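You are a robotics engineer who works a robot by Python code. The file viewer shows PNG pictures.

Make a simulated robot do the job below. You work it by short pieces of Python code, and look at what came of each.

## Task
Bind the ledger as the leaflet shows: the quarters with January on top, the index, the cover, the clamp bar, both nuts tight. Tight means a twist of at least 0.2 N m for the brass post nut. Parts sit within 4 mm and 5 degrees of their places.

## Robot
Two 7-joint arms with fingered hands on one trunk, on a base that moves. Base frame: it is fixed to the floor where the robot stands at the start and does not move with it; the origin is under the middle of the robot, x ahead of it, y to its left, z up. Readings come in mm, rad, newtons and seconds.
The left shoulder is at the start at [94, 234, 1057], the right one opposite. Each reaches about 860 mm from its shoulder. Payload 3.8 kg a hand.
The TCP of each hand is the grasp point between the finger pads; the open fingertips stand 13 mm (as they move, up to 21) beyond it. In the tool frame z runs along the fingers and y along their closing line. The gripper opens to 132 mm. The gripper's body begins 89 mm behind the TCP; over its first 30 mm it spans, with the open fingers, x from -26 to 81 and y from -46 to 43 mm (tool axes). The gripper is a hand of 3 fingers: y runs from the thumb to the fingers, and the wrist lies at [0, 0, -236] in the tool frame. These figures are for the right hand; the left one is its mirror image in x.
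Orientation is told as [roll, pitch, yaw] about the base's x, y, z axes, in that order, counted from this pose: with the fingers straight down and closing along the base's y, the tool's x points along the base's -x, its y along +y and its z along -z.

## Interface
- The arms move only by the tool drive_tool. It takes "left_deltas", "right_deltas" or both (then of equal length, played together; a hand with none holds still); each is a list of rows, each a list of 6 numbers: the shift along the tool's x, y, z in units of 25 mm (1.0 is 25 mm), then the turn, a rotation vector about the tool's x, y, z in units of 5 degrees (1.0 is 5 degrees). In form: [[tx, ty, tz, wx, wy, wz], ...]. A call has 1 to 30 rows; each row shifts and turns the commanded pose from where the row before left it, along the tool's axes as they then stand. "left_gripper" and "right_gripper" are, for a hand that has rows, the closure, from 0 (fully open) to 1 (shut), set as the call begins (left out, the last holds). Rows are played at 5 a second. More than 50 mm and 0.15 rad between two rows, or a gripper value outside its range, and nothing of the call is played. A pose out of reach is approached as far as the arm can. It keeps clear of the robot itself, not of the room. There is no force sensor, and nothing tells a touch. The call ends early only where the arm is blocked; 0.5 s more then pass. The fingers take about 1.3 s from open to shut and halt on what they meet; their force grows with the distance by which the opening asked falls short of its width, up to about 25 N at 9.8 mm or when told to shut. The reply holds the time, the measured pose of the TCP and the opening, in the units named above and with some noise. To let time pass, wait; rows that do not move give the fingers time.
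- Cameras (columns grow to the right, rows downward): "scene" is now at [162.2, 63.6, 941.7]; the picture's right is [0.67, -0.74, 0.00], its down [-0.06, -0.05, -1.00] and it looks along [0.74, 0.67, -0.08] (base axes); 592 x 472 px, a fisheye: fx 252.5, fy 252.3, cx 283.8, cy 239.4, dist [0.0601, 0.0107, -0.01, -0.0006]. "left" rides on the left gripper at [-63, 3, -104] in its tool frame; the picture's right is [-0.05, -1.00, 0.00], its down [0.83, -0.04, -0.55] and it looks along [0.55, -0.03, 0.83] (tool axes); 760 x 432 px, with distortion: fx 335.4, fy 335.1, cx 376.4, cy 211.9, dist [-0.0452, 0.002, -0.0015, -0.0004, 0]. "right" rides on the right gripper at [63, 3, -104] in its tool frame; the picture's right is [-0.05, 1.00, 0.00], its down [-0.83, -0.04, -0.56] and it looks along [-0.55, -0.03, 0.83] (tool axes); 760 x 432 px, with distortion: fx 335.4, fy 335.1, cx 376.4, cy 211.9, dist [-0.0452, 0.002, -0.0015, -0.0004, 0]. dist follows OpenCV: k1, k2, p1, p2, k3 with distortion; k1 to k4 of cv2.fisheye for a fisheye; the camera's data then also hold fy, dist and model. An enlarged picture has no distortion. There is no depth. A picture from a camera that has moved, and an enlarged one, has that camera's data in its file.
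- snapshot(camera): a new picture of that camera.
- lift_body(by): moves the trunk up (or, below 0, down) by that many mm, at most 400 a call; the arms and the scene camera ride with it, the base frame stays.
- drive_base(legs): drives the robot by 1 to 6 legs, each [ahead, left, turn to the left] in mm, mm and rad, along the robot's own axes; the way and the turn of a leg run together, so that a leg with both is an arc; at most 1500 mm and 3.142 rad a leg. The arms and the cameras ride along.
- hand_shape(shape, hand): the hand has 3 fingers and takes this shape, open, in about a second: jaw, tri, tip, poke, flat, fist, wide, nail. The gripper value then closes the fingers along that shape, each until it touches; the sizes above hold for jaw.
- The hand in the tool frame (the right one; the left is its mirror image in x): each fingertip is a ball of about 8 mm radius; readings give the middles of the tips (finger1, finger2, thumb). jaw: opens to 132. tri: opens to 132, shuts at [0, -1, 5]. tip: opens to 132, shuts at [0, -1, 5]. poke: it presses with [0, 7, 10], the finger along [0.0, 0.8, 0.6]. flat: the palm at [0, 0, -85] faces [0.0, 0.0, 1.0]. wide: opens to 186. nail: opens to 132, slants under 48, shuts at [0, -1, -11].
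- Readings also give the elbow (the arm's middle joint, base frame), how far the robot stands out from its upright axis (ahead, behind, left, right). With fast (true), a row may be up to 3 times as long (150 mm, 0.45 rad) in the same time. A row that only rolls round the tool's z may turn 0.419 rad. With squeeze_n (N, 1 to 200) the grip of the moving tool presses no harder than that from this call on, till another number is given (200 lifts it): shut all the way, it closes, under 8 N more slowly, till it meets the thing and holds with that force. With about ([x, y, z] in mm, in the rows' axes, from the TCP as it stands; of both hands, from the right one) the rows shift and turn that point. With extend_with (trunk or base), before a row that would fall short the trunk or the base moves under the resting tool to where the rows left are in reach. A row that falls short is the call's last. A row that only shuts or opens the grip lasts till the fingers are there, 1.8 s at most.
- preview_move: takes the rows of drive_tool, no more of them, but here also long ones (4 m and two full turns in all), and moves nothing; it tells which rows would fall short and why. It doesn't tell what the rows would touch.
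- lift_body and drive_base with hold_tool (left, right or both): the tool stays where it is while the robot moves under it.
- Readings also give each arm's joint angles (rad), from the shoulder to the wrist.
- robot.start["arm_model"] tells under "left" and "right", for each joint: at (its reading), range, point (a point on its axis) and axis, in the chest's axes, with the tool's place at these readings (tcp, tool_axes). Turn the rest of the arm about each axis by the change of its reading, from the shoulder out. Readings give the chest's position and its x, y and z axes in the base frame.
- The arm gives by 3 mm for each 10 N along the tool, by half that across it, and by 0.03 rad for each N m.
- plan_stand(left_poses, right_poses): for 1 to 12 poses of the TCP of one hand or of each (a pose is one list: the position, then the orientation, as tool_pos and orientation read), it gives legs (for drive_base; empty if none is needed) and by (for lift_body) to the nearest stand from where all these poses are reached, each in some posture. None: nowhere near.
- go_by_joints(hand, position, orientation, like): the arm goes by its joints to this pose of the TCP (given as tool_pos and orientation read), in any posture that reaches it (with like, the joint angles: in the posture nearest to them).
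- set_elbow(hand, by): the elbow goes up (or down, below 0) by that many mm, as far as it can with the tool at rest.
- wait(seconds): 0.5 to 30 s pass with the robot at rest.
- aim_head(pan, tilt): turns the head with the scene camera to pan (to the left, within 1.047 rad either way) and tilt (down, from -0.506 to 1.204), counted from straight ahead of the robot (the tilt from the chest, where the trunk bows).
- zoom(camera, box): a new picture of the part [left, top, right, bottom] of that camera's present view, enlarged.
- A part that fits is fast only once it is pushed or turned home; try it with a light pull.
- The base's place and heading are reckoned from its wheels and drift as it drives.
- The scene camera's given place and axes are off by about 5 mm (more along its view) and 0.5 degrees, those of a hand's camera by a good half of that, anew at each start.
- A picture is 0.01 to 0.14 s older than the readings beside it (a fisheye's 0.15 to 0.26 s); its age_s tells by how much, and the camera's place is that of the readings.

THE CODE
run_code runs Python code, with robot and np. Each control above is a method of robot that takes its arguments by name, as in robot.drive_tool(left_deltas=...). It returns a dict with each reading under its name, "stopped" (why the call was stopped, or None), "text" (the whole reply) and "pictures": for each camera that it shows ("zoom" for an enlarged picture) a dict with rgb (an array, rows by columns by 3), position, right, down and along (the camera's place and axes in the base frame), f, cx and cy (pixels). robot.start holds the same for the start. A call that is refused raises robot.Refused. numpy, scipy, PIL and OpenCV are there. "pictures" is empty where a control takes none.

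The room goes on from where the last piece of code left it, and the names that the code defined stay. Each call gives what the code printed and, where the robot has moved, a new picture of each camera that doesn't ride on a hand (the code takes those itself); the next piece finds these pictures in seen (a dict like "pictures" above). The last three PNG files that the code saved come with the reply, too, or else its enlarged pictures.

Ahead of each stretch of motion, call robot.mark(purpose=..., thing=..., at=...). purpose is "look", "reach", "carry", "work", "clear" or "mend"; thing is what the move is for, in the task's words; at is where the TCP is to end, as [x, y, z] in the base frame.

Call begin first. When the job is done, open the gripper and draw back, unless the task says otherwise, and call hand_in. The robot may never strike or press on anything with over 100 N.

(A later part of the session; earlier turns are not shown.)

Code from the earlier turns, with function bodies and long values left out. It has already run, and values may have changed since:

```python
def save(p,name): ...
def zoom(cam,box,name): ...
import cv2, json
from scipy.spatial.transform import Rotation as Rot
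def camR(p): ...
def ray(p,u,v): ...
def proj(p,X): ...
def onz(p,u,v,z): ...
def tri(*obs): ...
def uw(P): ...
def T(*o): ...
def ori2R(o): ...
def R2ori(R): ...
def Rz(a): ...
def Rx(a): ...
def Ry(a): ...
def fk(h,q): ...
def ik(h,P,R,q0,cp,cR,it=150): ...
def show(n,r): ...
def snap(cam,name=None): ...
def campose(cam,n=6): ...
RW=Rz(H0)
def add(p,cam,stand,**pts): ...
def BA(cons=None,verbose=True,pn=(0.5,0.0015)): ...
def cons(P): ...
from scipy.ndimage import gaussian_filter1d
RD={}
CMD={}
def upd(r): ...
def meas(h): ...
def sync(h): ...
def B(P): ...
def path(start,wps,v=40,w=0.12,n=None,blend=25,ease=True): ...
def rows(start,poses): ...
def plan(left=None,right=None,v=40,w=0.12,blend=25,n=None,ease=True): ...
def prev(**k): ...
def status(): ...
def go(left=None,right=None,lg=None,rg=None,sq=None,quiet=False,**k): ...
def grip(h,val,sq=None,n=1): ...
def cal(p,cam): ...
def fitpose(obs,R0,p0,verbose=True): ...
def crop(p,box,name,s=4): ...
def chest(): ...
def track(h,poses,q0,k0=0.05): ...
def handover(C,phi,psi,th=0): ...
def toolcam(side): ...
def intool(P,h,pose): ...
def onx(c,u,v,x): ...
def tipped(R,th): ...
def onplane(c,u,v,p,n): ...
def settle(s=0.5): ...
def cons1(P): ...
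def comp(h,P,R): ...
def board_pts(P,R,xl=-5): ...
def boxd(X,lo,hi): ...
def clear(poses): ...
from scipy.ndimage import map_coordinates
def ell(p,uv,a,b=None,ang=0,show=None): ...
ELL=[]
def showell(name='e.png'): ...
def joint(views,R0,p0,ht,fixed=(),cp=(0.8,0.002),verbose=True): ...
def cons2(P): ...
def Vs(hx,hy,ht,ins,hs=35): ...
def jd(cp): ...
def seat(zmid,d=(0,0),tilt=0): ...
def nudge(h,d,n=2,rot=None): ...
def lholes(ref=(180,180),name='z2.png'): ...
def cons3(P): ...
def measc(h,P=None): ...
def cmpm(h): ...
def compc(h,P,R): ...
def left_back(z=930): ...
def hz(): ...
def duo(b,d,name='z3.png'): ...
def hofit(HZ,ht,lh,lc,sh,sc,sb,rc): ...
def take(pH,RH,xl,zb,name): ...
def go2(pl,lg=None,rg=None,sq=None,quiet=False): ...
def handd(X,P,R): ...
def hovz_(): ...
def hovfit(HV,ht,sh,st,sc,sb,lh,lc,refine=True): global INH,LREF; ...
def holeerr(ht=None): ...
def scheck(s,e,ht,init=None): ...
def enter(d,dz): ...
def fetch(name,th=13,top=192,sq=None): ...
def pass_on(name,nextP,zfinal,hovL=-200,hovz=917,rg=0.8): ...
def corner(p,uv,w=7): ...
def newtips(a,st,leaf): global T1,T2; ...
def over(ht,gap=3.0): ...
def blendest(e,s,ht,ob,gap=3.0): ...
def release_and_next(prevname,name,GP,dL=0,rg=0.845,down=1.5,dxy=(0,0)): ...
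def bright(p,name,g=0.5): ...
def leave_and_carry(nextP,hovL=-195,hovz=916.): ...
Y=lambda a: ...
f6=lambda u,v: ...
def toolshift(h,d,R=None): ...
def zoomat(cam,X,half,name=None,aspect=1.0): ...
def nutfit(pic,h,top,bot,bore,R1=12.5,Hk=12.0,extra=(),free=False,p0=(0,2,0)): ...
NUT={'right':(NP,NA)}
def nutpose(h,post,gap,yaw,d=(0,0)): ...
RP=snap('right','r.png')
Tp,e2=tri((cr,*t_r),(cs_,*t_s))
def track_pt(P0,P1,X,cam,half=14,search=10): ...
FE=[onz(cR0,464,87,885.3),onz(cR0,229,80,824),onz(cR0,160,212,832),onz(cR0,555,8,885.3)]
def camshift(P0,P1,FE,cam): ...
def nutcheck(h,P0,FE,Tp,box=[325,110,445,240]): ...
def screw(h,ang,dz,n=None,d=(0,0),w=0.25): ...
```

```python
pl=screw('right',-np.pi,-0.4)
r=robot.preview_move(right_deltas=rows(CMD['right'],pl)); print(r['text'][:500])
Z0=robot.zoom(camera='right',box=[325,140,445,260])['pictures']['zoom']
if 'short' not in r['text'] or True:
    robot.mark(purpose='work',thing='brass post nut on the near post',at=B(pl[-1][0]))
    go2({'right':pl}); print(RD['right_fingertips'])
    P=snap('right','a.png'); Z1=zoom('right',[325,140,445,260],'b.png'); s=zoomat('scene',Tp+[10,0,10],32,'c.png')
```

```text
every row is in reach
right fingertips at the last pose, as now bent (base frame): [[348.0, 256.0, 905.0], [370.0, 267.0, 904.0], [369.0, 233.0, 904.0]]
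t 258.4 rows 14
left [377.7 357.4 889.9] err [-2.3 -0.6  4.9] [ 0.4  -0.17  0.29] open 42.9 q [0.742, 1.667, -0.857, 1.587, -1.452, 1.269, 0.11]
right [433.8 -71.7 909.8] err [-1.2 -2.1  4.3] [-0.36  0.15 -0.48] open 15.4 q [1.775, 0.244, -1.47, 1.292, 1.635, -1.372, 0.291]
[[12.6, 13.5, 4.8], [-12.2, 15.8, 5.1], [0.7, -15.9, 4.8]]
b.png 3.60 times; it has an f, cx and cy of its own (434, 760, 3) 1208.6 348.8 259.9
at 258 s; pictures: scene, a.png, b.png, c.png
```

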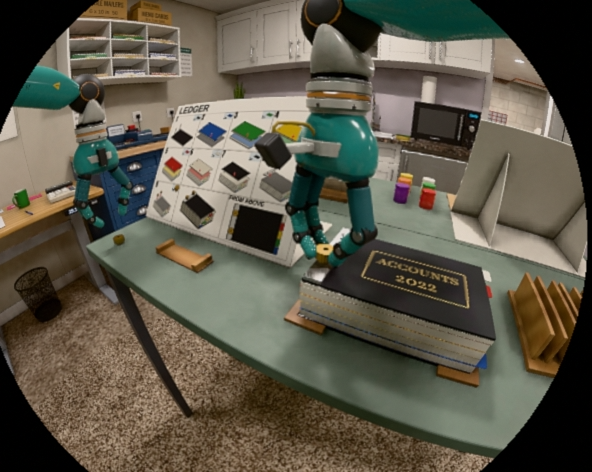

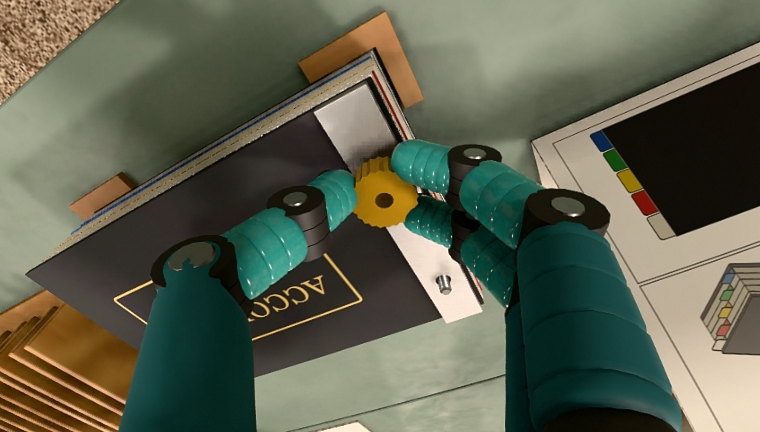

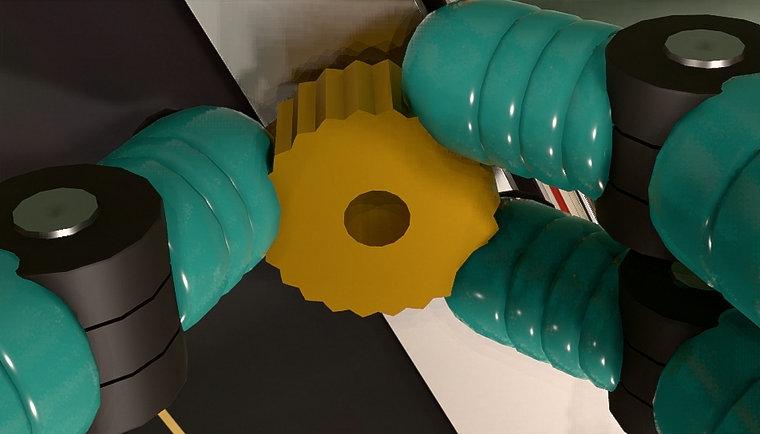

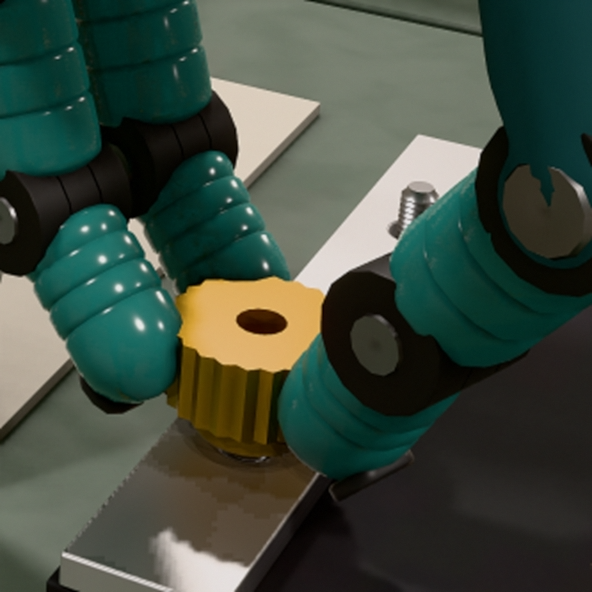

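```python
s=zoomat('scene',Tp+[0,0,2],20,'c.png')
im=np.asarray(s['rgb']); from PIL import Image
g=(255*(im/255.)**0.55).astype(np.uint8); Image.fromarray(g).resize((1184,1184),Image.BICUBIC).save('d.png')
```

```text
at 258 s; pictures: c.png, d.png
```

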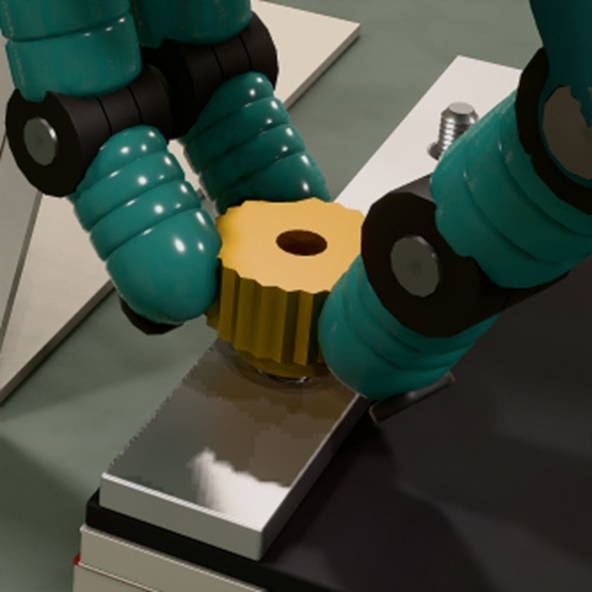

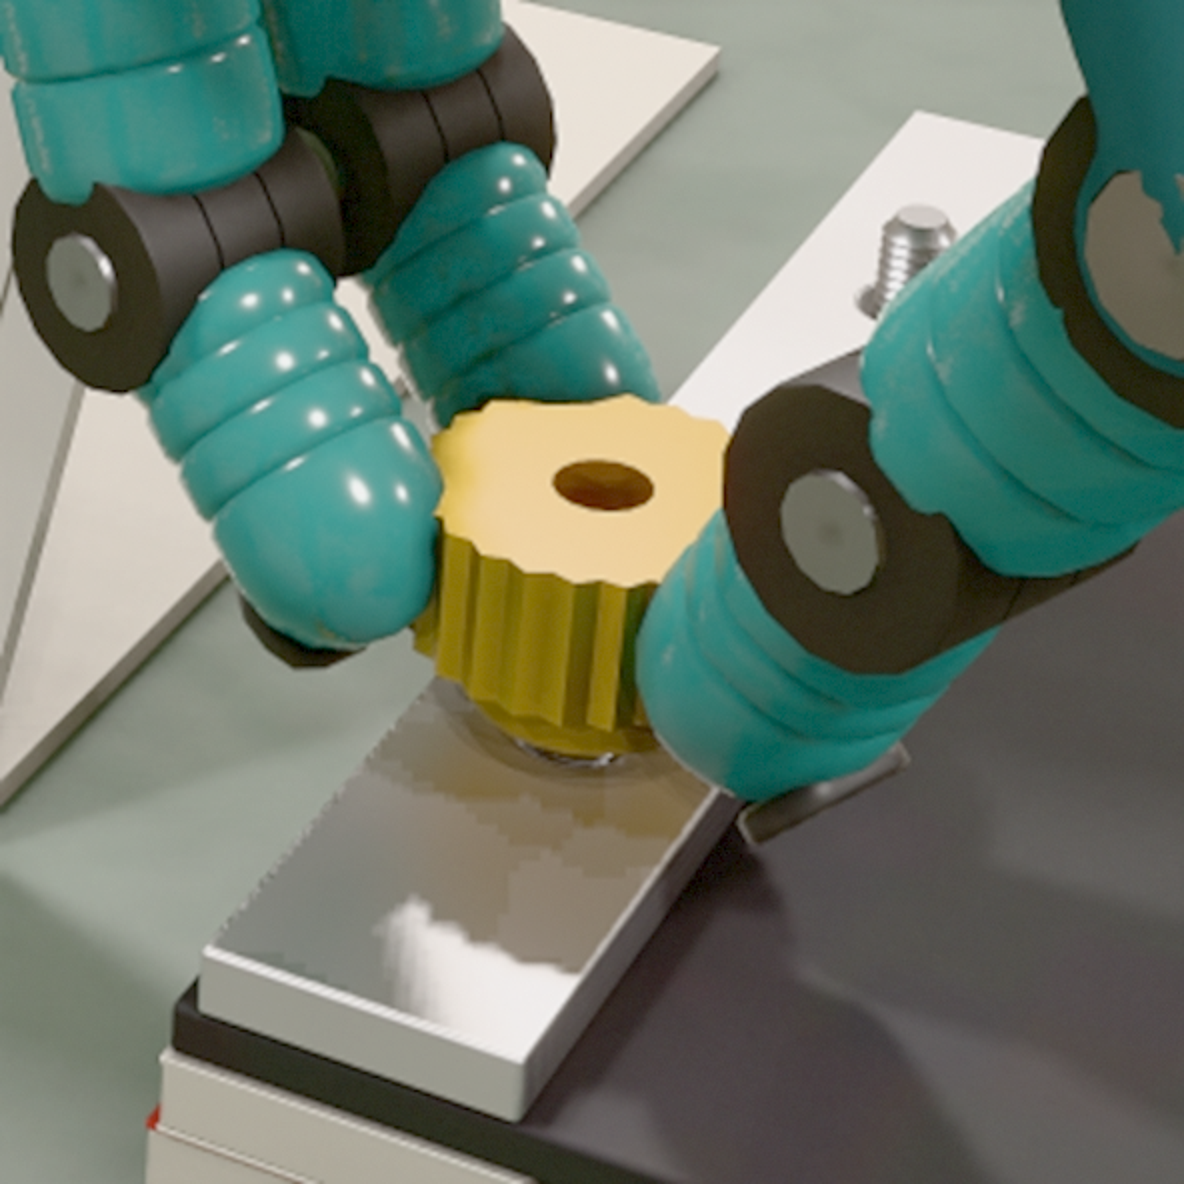

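```python
cs_=cal(s,'scene')
def dark(p,u,r):
    g=cv2.GaussianBlur(np.asarray(p['rgb']).astype(np.float32)[...,0],(0,0),r*0.35); x0,y0=int(u[0]),int(u[1]); w=g[y0-r//2:y0+r//2+1,x0-r//2:x0+r//2+1]; j=np.unravel_index(w.argmin(),w.shape); return (x0-r//2+j[1],y0-r//2+j[0])
S0=s
REFX=[onz(cs_,*uv,z) for uv,z in (((103,476),890.3),((262,545),888),((86,515),884),((460,57),890.3),((358,24),826))]
print(np.round(REFX,1))
def nuth(post,s=None,X=None,name='c.png',show=False):
    s=s or zoomat('scene',Tp+[0,0,2] if X is None else X,20,name); c=cal(s,'scene'); du=[]
    for Xr in REFX:
        u=proj(c,Xr)[0]
        if 16<u[0]<576 and 16<u[1]<576:
            uv,q=track_pt(S0,s,Xr,'scene',half=12,search=14)
            if q>0.9: du.append(np.r_[uv-u,q,np.linalg.norm(Xr-c['position'])])
    du=np.array(du); m=np.median(du[:,:2],0)
    v=proj(c,[post[0],post[1],910])[0]+m; sc=s['f']/np.linalg.norm(np.array([post[0],post[1],910])-c['position'])
    b=ell(s,dark(s,v,int(3.2*sc)),3.35*sc,1.6*sc); o,d=ray(c,*(np.array(b)-m))
    t=((np.array(post[:2])-o[:2])@d[:2])/(d[:2]@d[:2]); Xn=o+t*d
    print('ref shifts',du[:,:2].round(1).tolist(),'nut top',Xn.round(2)); return Xn
h0=nuth(Tp,s)
```

```text
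[[400.4 -59.3 890.3]
 [400.6 -80.8 888. ]
 [399.7 -57.6 884. ]
 [538.6 -59.9 890.3]
 [674.4   2.8 826. ]]
ref shifts [[0.2, 0.0], [0.2, 0.0], [0.2, 0.0], [0.0, 0.0], [0.0, 0.0]] nut top [435.43 -70.09 909.59]
at 258 s; pictures: none, as the robot has not moved
```

```python
pl=screw('right',-2.55,-0.3)
r=robot.preview_move(right_deltas=rows(CMD['right'],pl)); print(r['text'][:200])
if r['text'].startswith('every row'):
    robot.mark(purpose='work',thing='brass post nut on the near post',at=B(pl[-1][0]))
    go2({'right':pl}); print(RD['right_fingertips'])
    P=snap('right','a.png'); Z2=zoom('right',[325,140,445,260],'b.png'); print({k:v for k,v in RD.items() if 'allow' in k}); h1=nuth(Tp)
```

```text
every row is in reach
right fingertips at the last pose, as now bent (base frame): [[383.0, 253.0, 905.0], [371.0, 232.0, 904.0], [353.0, 260.0, 904.0]]
t 261.2 rows 12
left [375.6 358.2 887.9] err [-4.4  0.2  2.9] [ 0.4  -0.17  0.29] open 42.9 q [0.742, 1.667, -0.857, 1.587, -1.452, 1.269, 0.11]
right [437.9 -68.8 908.8] err [-0.2 -0.4  3.6] [-0.25  0.37 -0.07] open 15.4 q [1.819, 0.195, -1.524, 1.189, 1.723, -1.386, 2.773]
[[11.5, 11.9, 3.9], [-12.2, 15.8, 5.1], [0.7, -15.9, 4.8]]
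b.png 3.60 times; it has an f, cx and cy of its own (434, 760, 3) 1208.6 348.8 259.9
{"left joints allow a turn about the tool's z of": [2.967, -2.793], "right joints allow a turn about the tool's z of": [0.175, -5.76]}
ref shifts [[1.5, -3.0], [1.2, -3.2], [1.2, -3.2], [1.5, -2.5], [0.8, -1.5]] nut top [435.44 -70.1  909.23]
at 261 s; pictures: scene, a.png, b.png, c.png
```

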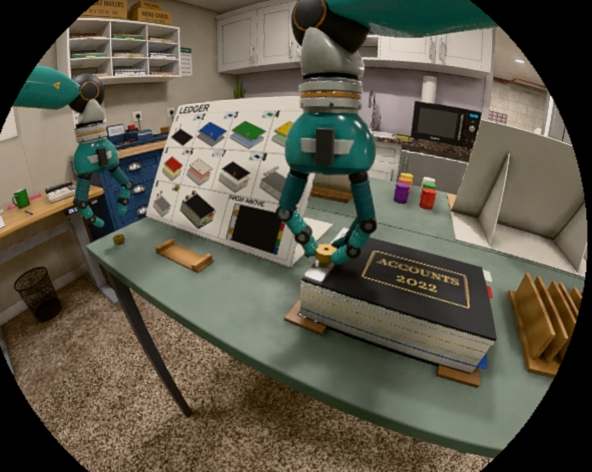

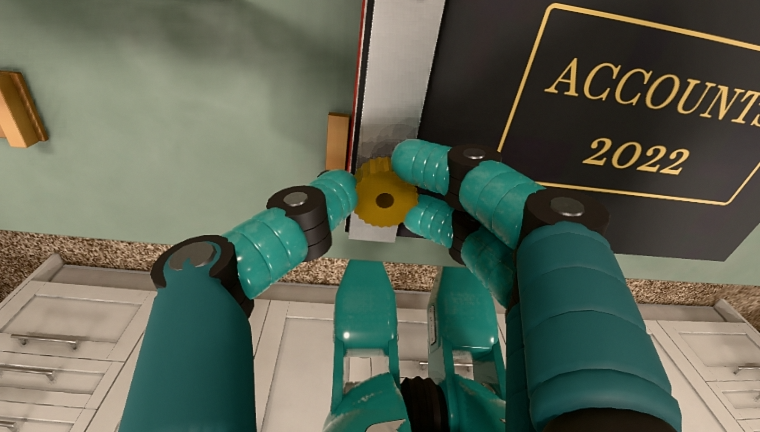

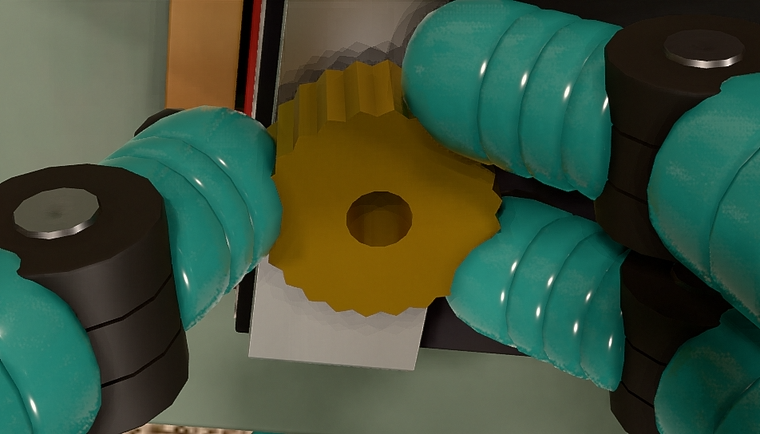

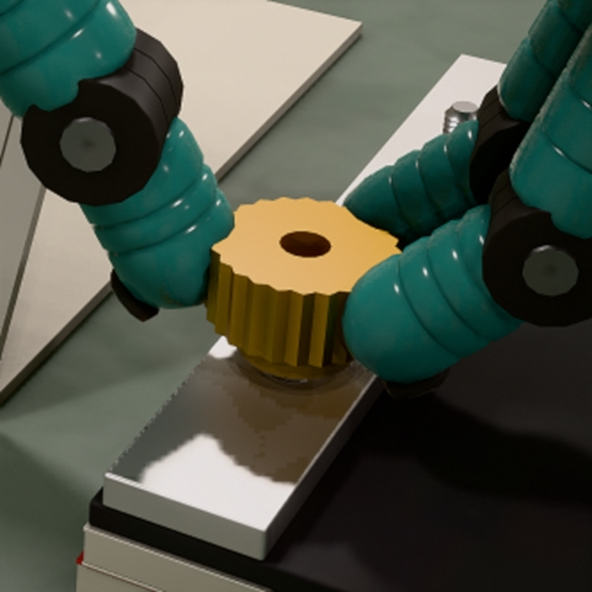

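```python
p,R=CMD['right']; C=p+R@NUT['right'][0]; print('cmd centre',C.round(2))
def yawof(R): 
    M=R@Y(0).T; return np.arctan2(M[1,0],M[0,0])
print('yaw',yawof(R))
def spin(h,ang,C1,off,n=None,w=0.36):
    """turn by ang about the vertical, ending level with the tool point 'off' at C1"""
    p,R=CMD[h]; off=np.array(off,float); C0=p+R@off; y0=yawof(R); tl=Rot.from_matrix(Y(y0).T@R).as_rotvec()
    n=n or int(np.ceil(abs(ang)/w))+1
    t=np.linspace(0,n,n*20+1); sp=np.minimum(1,np.minimum(t,n-t)/1.0*0.7+0.3); u=np.r_[0,np.cumsum(sp[1:]+sp[:-1])]; u=(u/u[-1])[20::20]
    out=[]
    for x in u:
        Rt=Y(y0+ang*x)@Rot.from_rotvec(tl*(1-x)).as_matrix(); out.append((C0+(np.array(C1,float)-C0)*x-Rt@off,Rt))
    return out
OFF=np.array([0,0.9,0.0])
pl=[CMD['right']]+spin('right',5.62,[C[0],C[1],C[2]+1.5],OFF)
r=robot.preview_move(right_deltas=rows(CMD['right'],pl)); print(r['text'][:200])
if r['text'].startswith('every row'):
    robot.mark(purpose='work',thing='brass post nut on the near post (new grip)',at=B(pl[-1][0]))
    go2({'right':pl},rg=0.70); print(RD['right_fingertips'])
    P=snap('right','a.png'); Z2=zoom('right',[325,140,445,260],'b.png'); print({k:v for k,v in RD.items() if 'allow' in k}); h1=nuth(Tp)
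```

```text
cmd centre [436.75 -69.42 905.3 ]
yaw -2.971698108666326
every row is in reach
right fingertips at the last pose, as now bent (base frame): [[380.0, 242.0, 906.0], [358.0, 231.0, 906.0], [361.0, 265.0, 906.0]]
t 266.0 rows 18
left [375.6 357.9 887.6] err [-4.4 -0.1  2.6] [ 0.4  -0.17  0.29] open 42.9 q [0.742, 1.663, -0.859, 1.583, -1.454, 1.269, 0.11]
right [436.4 -69.  910.7] err [-0.8 -0.3  3.9] [-0.42  0.42 -0.12] open 39.1 q [1.731, 0.213, -1.4, 1.23, 1.595, -1.452, -2.822]
[[12.5, 27.5, 5.8], [-11.9, 28.4, 5.3], [-0.7, -28.7, 3.8]]
b.png 3.60 times; it has an f, cx and cy of its own (434, 760, 3) 1208.6 348.8 259.9
{"left joints allow a turn about the tool's z of": [2.967, -2.793], "right joints allow a turn about the tool's z of": [5.76, -0.175]}
ref shifts [[1.5, -2.0], [1.5, -2.0], [1.5, -2.2], [0.8, -0.8]] nut top [435.44 -70.12 909.16]
at 266 s; pictures: scene, a.png, b.png, c.png
```

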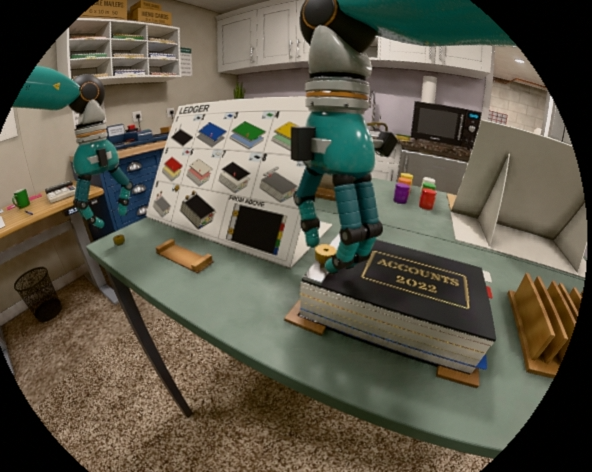

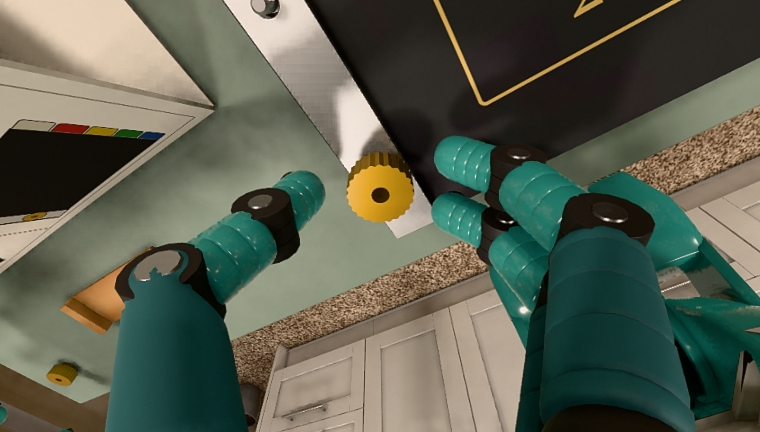

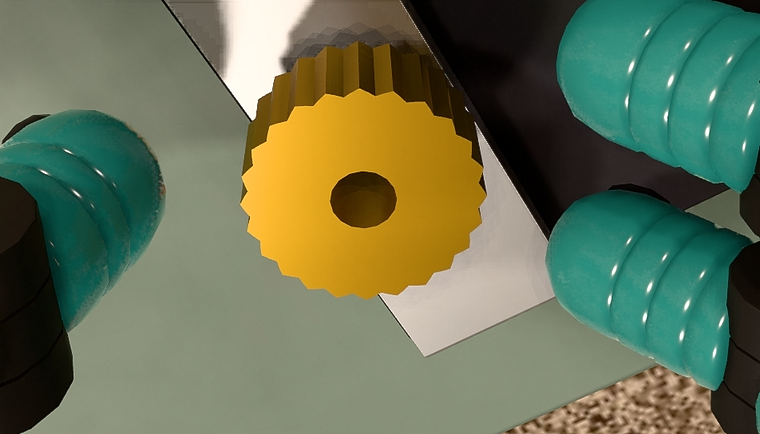

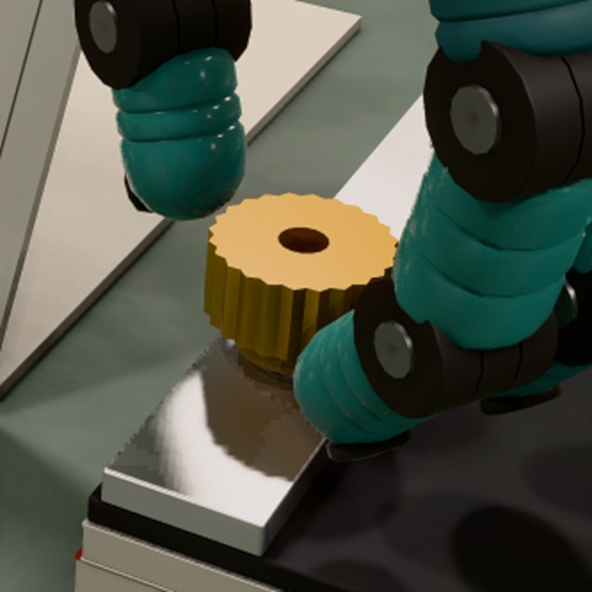

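```python
p,R=CMD['right']; p1=p+R@np.array([0,-1.2,0.8])
robot.mark(purpose='work',thing='brass post nut on the near post',at=B(p1))
go2({'right':[(p1,R),(p1,R),(p1,R)]},rg=1.0,sq=200); print(RD['right_fingertips'])
NUT['right']=(np.array([0,0.6,0.]),np.array([0,0,1.]))
Z0=zoom('right',[325,140,445,260],'a.png')
pl=screw('right',-2.85,-0.45,w=0.28)
go2({'right':pl}); print(RD['right_fingertips'])
Z1=zoom('right',[325,140,445,260],'b.png'); h1=nuth(Tp)
```

```text
t 267.1 rows 3
left [375.6 358.  887.6] err [-4.4 -0.   2.6] [ 0.4  -0.17  0.29] open 42.9 q [0.742, 1.663, -0.859, 1.583, -1.454, 1.269, 0.11]
right [437.2 -68.9 909.1] err [-0.5 -1.4  3.1] [-0.24  0.39 -0.35] open 15.7 q [1.73, 0.208, -1.401, 1.22, 1.595, -1.45, -2.826]
[[12.5, 16.2, 5.9], [-12.2, 18.2, 4.9], [-0.6, -17.6, 5.2]]
a.png 3.60 times; it has an f, cx and cy of its own (434, 760, 3) 1208.6 348.8 259.9
t 270.1 rows 12
left [375.4 358.  887.9] err [-4.6 -0.   2.9] [ 0.4  -0.17  0.29] open 42.9 q [0.742, 1.665, -0.859, 1.583, -1.454, 1.269, 0.11]
right [434.9 -70.5 908.5] err [-2.4 -1.8  2.9] [-0.11  0.32 -0.42] open 15.0 q [1.756, 0.222, -1.445, 1.243, 1.634, -1.41, 0.035]
[[12.0, 13.1, 4.3], [-12.0, 16.6, 5.4], [-0.4, -17.0, 4.2]]
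b.png 3.60 times; it has an f, cx and cy of its own (434, 760, 3) 1208.6 348.8 259.9
ref shifts [[-10.2, -13.2], [-12.5, -13.2], [-10.2, -13.5], [-2.0, -5.8], [0.2, -0.8]] nut top [435.48 -70.23 908.25]
at 270 s; pictures: scene, a.png, b.png, c.png
```

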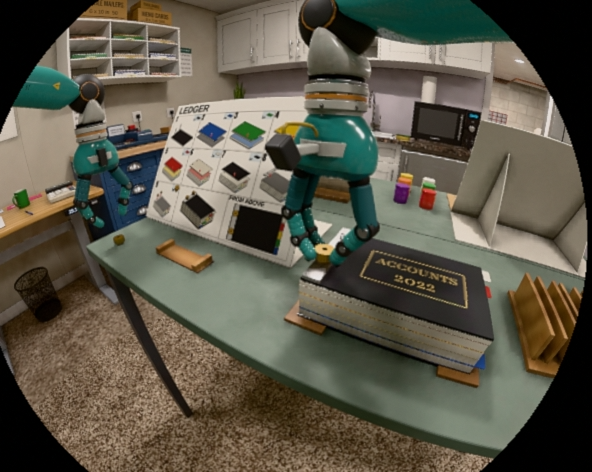

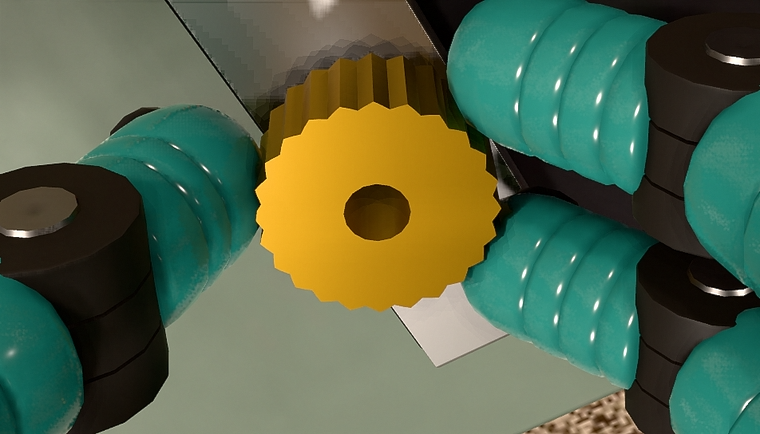

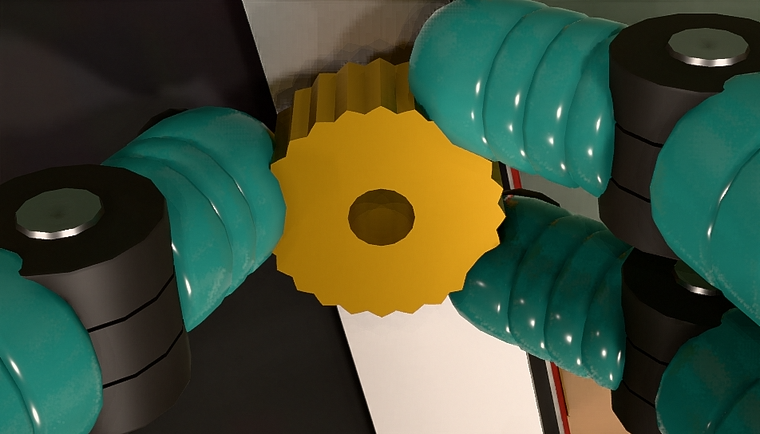

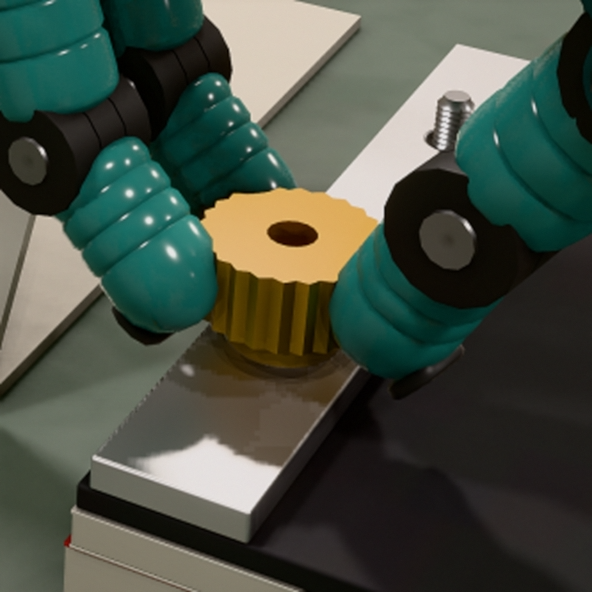

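```python
settle()
P=snap('right','a.png'); z=zoom('scene',[270,215,520,405],'b.png'); z2=zoom('scene',[275,235,375,345],'c.png')
status(); print(RD['right_fingertips'])
```

```text
b.png 1.50 times; it has an f, cx and cy of its own (592, 592, 3) 379.2 23.3 120.7
c.png 4.94 times; it has an f, cx and cy of its own (592, 592, 3) 1246.9 73.0 22.1
left [375.4 357.8 887.8] err [-4.6 -0.2  2.8] [ 0.4  -0.17  0.29] open 42.9 q [0.742, 1.665, -0.859, 1.583, -1.454, 1.269, 0.11]
right [434.9 -70.5 908.5] err [-2.4 -1.8  2.9] [-0.11  0.32 -0.42] open 15.0 q [1.756, 0.222, -1.445, 1.243, 1.634, -1.41, 0.035]
[[12.0, 13.1, 4.3], [-12.0, 16.6, 5.4], [-0.4, -17.0, 4.2]]
at 271 s; pictures: scene, a.png, b.png, c.png
```

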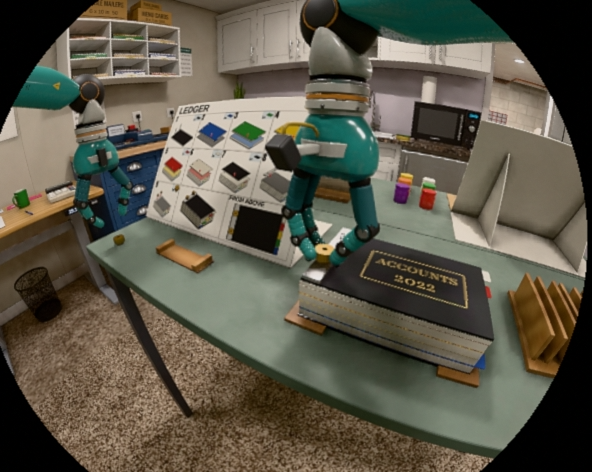

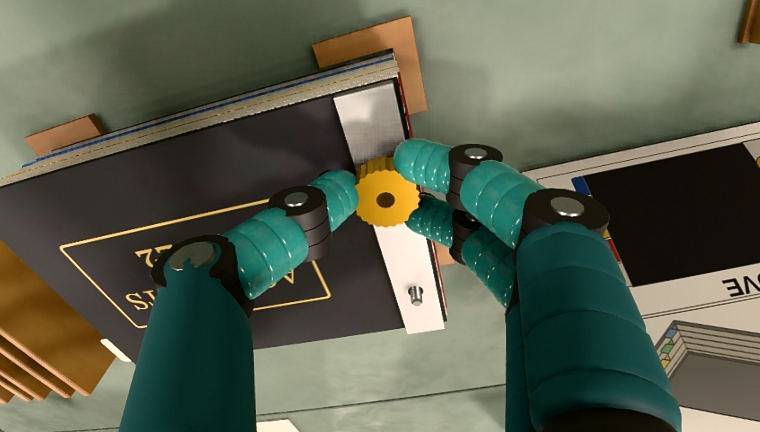

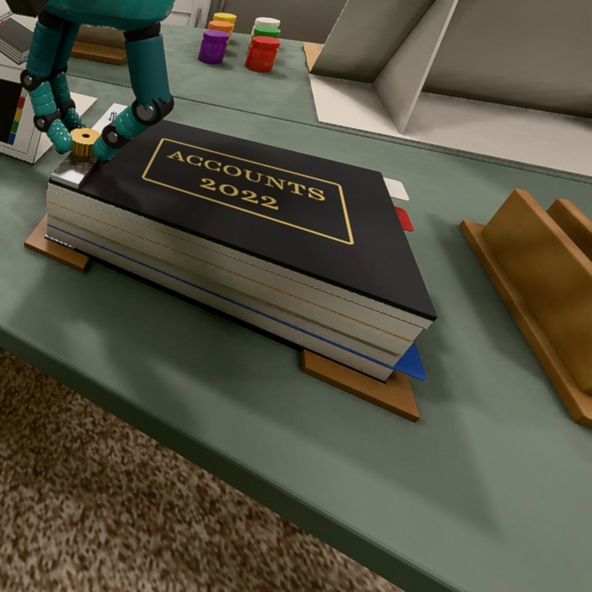

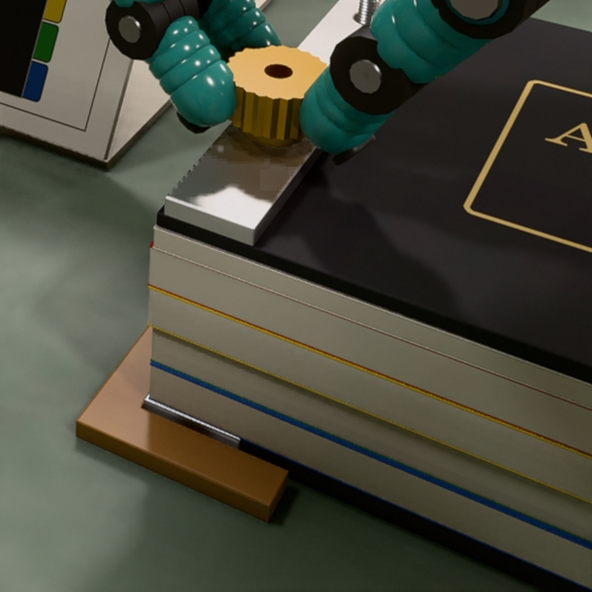

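```python
for k,v in list(globals().items()):
    if isinstance(v,dict) and 'rgb' in v: print(k,np.asarray(v['rgb']).shape,round(v['f'],1),(RW.T@np.array(v['position'])).round(0),v.get('rd',{}).get('time_s'))
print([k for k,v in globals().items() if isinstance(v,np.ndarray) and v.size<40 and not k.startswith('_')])
```

```text
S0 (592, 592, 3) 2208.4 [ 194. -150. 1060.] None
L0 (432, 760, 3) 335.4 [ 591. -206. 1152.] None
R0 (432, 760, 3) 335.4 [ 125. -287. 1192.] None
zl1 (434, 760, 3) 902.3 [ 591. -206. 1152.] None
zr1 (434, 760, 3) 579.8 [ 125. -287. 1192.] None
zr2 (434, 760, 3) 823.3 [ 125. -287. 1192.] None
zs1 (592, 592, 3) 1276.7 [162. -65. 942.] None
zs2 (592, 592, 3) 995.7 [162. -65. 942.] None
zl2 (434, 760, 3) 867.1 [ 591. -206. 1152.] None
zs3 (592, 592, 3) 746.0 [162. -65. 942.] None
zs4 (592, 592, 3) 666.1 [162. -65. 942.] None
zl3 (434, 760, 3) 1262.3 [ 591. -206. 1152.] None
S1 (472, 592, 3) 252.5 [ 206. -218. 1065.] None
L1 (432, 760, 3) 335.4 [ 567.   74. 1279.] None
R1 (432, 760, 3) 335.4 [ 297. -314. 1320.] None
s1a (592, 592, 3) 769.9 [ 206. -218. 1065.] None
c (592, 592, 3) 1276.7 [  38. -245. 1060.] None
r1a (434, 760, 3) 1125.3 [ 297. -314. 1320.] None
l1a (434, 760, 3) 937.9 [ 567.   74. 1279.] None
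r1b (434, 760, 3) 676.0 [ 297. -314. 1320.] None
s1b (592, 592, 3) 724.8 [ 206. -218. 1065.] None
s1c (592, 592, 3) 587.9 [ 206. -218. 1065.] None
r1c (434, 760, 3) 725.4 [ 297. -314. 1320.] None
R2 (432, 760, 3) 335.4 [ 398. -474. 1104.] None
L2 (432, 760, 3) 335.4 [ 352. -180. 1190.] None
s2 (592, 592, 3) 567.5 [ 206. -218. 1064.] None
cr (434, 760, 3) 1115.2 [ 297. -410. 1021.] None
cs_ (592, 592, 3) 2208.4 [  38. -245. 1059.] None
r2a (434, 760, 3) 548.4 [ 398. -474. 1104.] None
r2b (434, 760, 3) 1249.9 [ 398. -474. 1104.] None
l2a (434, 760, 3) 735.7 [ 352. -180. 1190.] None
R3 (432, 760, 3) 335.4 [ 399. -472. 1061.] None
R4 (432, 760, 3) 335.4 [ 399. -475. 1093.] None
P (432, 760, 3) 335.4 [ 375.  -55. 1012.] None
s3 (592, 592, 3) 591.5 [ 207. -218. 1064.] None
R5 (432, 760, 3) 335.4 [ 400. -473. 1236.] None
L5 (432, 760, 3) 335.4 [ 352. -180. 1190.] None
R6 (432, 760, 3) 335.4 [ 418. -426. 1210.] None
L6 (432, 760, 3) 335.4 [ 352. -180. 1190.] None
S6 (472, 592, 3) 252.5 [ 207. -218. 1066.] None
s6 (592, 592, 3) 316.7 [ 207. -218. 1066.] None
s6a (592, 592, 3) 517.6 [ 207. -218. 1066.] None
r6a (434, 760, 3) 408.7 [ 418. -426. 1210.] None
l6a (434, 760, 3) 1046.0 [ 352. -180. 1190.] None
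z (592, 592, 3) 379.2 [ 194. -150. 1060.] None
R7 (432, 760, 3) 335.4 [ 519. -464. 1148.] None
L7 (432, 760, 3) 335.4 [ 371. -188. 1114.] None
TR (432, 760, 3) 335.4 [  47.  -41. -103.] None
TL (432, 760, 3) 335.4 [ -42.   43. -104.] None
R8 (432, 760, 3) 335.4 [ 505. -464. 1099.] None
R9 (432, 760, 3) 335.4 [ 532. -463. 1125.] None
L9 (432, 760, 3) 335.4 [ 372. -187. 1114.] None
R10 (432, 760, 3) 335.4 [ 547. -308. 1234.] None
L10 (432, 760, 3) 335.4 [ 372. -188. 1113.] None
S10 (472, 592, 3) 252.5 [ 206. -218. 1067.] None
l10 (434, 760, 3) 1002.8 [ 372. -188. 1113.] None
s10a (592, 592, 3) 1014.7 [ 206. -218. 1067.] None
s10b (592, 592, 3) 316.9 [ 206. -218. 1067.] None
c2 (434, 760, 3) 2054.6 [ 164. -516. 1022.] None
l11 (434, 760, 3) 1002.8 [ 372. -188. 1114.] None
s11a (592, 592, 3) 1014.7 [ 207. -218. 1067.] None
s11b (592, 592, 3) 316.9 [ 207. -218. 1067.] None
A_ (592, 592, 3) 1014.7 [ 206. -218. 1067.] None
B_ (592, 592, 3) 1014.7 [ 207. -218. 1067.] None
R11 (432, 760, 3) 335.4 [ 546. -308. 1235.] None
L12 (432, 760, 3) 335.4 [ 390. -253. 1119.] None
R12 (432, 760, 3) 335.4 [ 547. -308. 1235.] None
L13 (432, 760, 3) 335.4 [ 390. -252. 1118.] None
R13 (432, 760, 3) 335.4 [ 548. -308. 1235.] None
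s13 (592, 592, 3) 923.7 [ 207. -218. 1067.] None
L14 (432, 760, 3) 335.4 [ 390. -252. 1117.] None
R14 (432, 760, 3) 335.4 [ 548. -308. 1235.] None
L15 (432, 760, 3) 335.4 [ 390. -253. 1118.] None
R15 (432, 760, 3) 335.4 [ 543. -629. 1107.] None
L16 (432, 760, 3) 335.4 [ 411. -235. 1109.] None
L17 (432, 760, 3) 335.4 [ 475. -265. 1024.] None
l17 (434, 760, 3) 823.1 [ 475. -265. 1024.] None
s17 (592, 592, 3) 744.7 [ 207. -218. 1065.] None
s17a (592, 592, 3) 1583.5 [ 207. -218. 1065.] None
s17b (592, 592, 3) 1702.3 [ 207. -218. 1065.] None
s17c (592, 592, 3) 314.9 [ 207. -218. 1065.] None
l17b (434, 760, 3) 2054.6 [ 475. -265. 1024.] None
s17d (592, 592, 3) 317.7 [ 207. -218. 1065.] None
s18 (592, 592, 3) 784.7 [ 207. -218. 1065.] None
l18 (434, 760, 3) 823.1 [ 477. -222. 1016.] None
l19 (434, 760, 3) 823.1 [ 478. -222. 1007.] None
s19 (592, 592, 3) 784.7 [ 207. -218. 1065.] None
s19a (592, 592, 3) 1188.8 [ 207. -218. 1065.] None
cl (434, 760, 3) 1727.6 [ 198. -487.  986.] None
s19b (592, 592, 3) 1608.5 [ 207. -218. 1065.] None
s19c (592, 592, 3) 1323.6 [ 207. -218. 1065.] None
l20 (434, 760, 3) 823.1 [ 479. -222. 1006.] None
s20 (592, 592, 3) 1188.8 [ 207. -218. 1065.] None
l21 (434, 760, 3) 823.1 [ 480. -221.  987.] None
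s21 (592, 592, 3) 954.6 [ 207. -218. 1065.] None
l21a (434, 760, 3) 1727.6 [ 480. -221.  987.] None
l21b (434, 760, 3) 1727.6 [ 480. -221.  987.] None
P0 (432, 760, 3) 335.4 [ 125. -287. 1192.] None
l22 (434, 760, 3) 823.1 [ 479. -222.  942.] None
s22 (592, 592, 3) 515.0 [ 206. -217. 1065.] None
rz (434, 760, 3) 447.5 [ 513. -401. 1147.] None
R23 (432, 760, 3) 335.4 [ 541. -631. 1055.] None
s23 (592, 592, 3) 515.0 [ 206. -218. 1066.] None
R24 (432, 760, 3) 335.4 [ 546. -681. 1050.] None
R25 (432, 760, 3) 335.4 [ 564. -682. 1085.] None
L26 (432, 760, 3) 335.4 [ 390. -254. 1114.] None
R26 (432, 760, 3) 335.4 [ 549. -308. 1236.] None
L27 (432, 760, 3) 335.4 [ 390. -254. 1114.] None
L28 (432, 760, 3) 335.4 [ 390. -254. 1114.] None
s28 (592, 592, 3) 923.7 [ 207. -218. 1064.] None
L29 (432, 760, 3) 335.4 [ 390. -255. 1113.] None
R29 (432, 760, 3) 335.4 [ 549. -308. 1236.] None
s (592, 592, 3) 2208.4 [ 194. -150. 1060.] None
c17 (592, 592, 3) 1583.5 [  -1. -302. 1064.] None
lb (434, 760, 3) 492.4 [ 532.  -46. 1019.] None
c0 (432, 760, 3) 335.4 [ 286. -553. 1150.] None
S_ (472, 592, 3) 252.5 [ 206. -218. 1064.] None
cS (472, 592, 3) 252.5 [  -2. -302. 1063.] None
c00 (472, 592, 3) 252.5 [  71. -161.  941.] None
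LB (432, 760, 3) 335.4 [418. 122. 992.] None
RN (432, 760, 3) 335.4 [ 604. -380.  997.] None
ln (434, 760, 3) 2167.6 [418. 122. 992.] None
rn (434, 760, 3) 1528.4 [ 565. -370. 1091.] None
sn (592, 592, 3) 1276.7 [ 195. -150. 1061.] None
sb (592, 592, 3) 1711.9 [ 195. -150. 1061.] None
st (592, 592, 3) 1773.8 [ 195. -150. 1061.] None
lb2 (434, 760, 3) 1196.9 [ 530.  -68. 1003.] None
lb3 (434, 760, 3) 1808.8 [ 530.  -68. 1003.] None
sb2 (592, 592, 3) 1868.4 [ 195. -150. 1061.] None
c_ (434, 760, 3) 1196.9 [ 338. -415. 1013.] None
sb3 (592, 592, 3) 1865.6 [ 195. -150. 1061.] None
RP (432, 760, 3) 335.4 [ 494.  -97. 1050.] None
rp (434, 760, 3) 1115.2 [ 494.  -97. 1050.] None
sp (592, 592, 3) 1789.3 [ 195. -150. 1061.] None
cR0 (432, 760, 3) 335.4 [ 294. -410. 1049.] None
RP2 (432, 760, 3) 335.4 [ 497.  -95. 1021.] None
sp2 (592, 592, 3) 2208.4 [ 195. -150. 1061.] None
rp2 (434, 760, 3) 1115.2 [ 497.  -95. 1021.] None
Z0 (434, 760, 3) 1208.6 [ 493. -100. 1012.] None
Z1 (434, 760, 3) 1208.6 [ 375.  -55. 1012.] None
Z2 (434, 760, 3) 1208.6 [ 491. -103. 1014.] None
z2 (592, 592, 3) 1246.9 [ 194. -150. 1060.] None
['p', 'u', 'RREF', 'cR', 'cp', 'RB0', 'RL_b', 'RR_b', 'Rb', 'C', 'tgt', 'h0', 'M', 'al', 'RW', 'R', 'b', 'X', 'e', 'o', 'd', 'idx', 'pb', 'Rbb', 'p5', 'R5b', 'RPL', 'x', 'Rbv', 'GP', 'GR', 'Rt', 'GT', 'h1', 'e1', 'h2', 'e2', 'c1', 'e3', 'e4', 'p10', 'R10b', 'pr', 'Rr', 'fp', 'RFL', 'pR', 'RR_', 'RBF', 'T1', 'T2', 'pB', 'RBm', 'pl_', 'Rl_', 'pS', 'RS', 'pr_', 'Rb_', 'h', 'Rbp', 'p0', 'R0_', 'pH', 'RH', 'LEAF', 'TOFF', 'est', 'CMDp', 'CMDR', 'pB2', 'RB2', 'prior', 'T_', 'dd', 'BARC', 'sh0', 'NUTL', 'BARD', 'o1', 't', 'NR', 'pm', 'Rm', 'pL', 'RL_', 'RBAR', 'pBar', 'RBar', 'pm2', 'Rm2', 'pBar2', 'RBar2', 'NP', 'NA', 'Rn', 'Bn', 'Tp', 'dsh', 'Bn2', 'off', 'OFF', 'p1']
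at 271 s; pictures: none, as the robot has not moved
```

```python
cP=cal(P,'right'); cz=cal(z,'scene')
for nm,a,b in (('far-left',(329,295),(161,139)),('far-right',(136,328),(341,184)),('near-right',(60,247),(353,243))):
    X,e=tri((cP,*corner(P,a,2)),(cz,*corner(z,b,2))); print(nm,X.round(1),e.round(2),'| scene on z',onz(cz,*b,885.3).round(1),'hand on z',onz(cP,*a,885.3).round(1))
print('near-left scene',onz(cz,143,180,885.3).round(1))
print('cover corners scene',onz(cz,437,317,885.3).round(1),onz(cz,381,171,885.3).round(1))
print(np.round(FE,1))
save(RP,'a.png')
zz=zoom('scene',[420,320,510,400],'b.png')
zz2=zoom('right',[0,0,440,250],'c.png')
```

```text
far-left [ 499.6 -115.3  887.8] [0.69 0.69] | scene on z [ 502.7 -114.5  885.3] hand on z [ 502.5 -117.7  885.3]
far-right [ 501.7 -241.8  886.3] [0.76 0.76] | scene on z [ 505.  -242.9  885.3] hand on z [ 502.8 -243.8  885.3]
near-right [ 436.7 -241.   886.1] [0.4 0.4] | scene on z [ 438.7 -241.6  885.3] hand on z [ 437.1 -241.1  885.3]
near-left scene [ 436.3 -116.1  885.3]
cover corners scene [ 400.  -269.9  885.3] [ 540.4 -271.8  885.3]
[[ 437.3 -118.   885.3]
 [ 490.2    6.4  824. ]
 [ 439.2  117.6  832. ]
 [ 451.1 -164.8  885.3]]
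b.png 3.07 times; it has an f, cx and cy of its own (592, 592, 3) 775.3 -468.6 -219.6
c.png 1.61 times; it has an f, cx and cy of its own (434, 760, 3) 539.2 655.4 367.7
at 271 s; pictures: a.png, b.png, c.png
```

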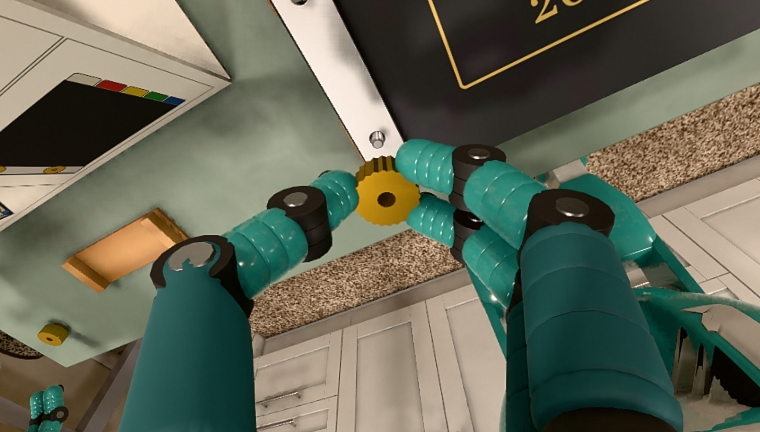

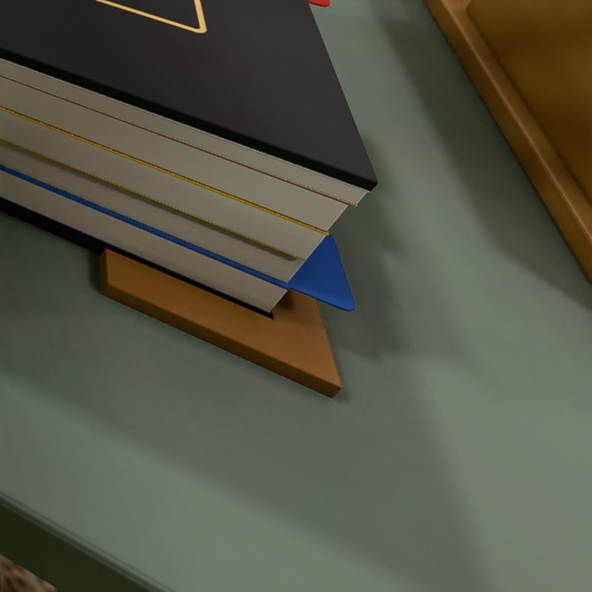

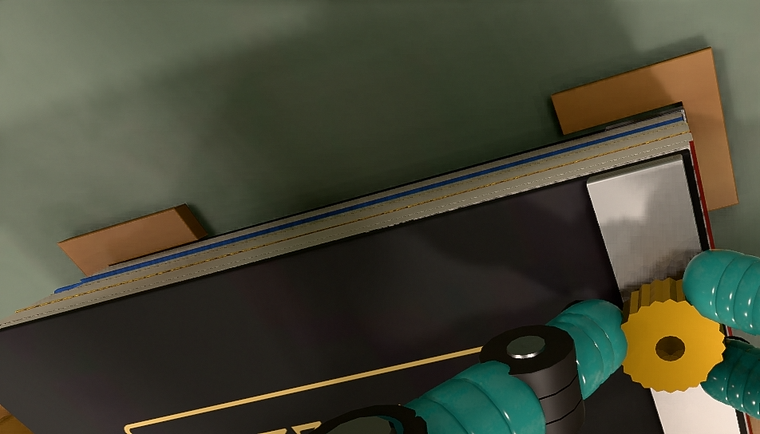

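```python
def knurl(h,pic=None,z0=0.,show=None):
    """nut top seen from the hand: centre, phase of the knurl (deg mod 15) and of the bore's polygon, in the tool frame"""
    pic=pic or robot.zoom(camera=h,box=[325,140,445,260] if h=='right' else [315,140,435,260])['pictures']['zoom']
    ct=intool(pic,h,measc(h,pic)); im=np.asarray(pic['rgb']).astype(np.float32)
    u=proj(ct,[0,0.6,z0])[0]; b=ell(pic,dark(pic,u,30),33,28); o,d=ray(ct,*b); C=o+d*(z0-o[2])/d[2]
    th=np.radians(np.arange(0,360,0.5)); out=[]
    def edge(r0,r1):
        rr=np.linspace(r0,r1,80); X=C+np.stack([np.outer(np.cos(th),rr),np.outer(np.sin(th),rr),np.zeros((len(th),80))],-1).reshape(-1,3)
        U=proj(ct,X); V=np.stack([map_coordinates(cv2.GaussianBlur(im[...,k],(0,0),0.7),[U[:,1],U[:,0]],order=1,mode='nearest') for k in range(3)],-1).reshape(len(th),80,3)
        g=gaussian_filter1d(np.linalg.norm(np.gradient(V,axis=1),axis=2),2,axis=1); return rr[g.argmax(1)]
    e=edge(10.6,13.2); e0=e-gaussian_filter1d(e,20,mode='wrap'); a=(np.clip(e0,-.5,.5)*np.exp(24j*th)).mean()
    eb=edge(2.8,3.9); eb0=np.clip(eb-gaussian_filter1d(eb,30,mode='wrap'),-.12,.12); sp={k:(eb0*np.exp(1j*k*th)).mean() for k in range(8,26)}; kb=max(sp,key=lambda k:abs(sp[k]))
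    print('centre',C.round(2),'r',np.median(e).round(2),'knurl phase',(np.degrees(np.angle(a))/24%15).round(2),'amp',abs(a).round(3),'| bore n',kb,'phase',(np.degrees(np.angle(sp[kb]))/kb%(360/kb)).round(1),abs(sp[kb]).round(3)); ELL.clear()
    return C,np.degrees(np.angle(a))/24%15
for p_ in (Z2,Z0,Z1): knurl('right',p_)
k0=knurl('right')
```

```text
centre [ 0.47 -0.6   0.  ] r 11.92 knurl phase 0.51 amp 0.147 | bore n 16 phase 0.6 0.011
centre [-1.09  0.71 -0.  ] r 12.02 knurl phase 0.38 amp 0.153 | bore n 16 phase 0.6 0.012
centre [-1.67  1.11  0.  ] r 12.02 knurl phase 2.14 amp 0.099 | bore n 16 phase 1.7 0.013
centre [-1.68  1.18  0.  ] r 12.02 knurl phase 1.82 amp 0.091 | bore n 16 phase 1.8 0.013
at 271 s; pictures: 672_zoom.png
```

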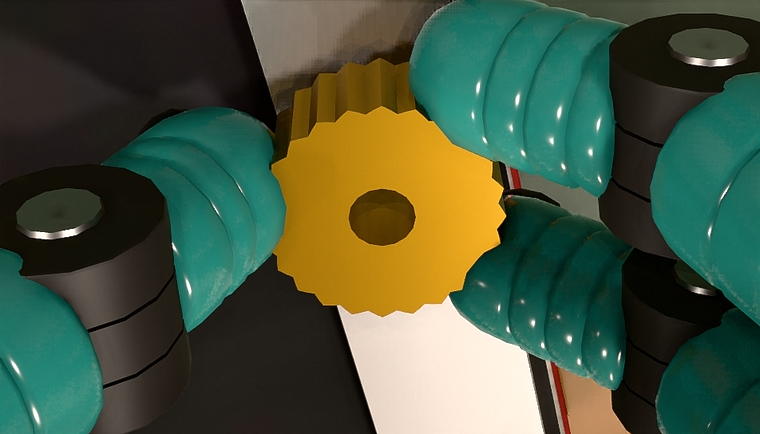

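```python
NUT['right']=(np.array([-1.62,1.0,0.]),np.array([0,0,1.]))
p,R=CMD['right']; print((p+R@NUT['right'][0]).round(2), yawof(R))
pl=screw('right',-1.37,-0.2,w=0.28,d=(-0.7,-0.4))
robot.mark(purpose='work',thing='brass post nut on the near post',at=B(pl[-1][0]))
go2({'right':pl}); print(RD['right_fingertips'])
Z1=zoom('right',[325,140,445,260],'b.png'); knurl('right',Z1); h1=nuth(Tp)
```

```text
[439.13 -68.03 905.55] -0.20169810866632612
t 272.1 rows 6
left [375.4 358.1 887.7] err [-4.6  0.1  2.7] [ 0.4  -0.17  0.29] open 42.9 q [0.742, 1.665, -0.859, 1.585, -1.454, 1.269, 0.11]
right [435.4 -66.5 908.1] err [-2.1  0.3  2.7] [-0.4   0.52 -0.08] open 15.1 q [1.778, 0.208, -1.473, 1.218, 1.667, -1.395, 1.393]
[[12.0, 13.1, 4.3], [-12.0, 16.6, 5.4], [-0.4, -17.0, 4.2]]
b.png 3.60 times; it has an f, cx and cy of its own (434, 760, 3) 1208.6 348.8 259.9
centre [-1.92  0.97 -0.  ] r 11.95 knurl phase 1.86 amp 0.104 | bore n 16 phase 1.9 0.011
ref shifts [[-10.5, -13.2], [-8.0, -14.0], [1.2, -1.2]] nut top [435.04 -68.97 909.78]
at 272 s; pictures: scene, b.png, c.png
```

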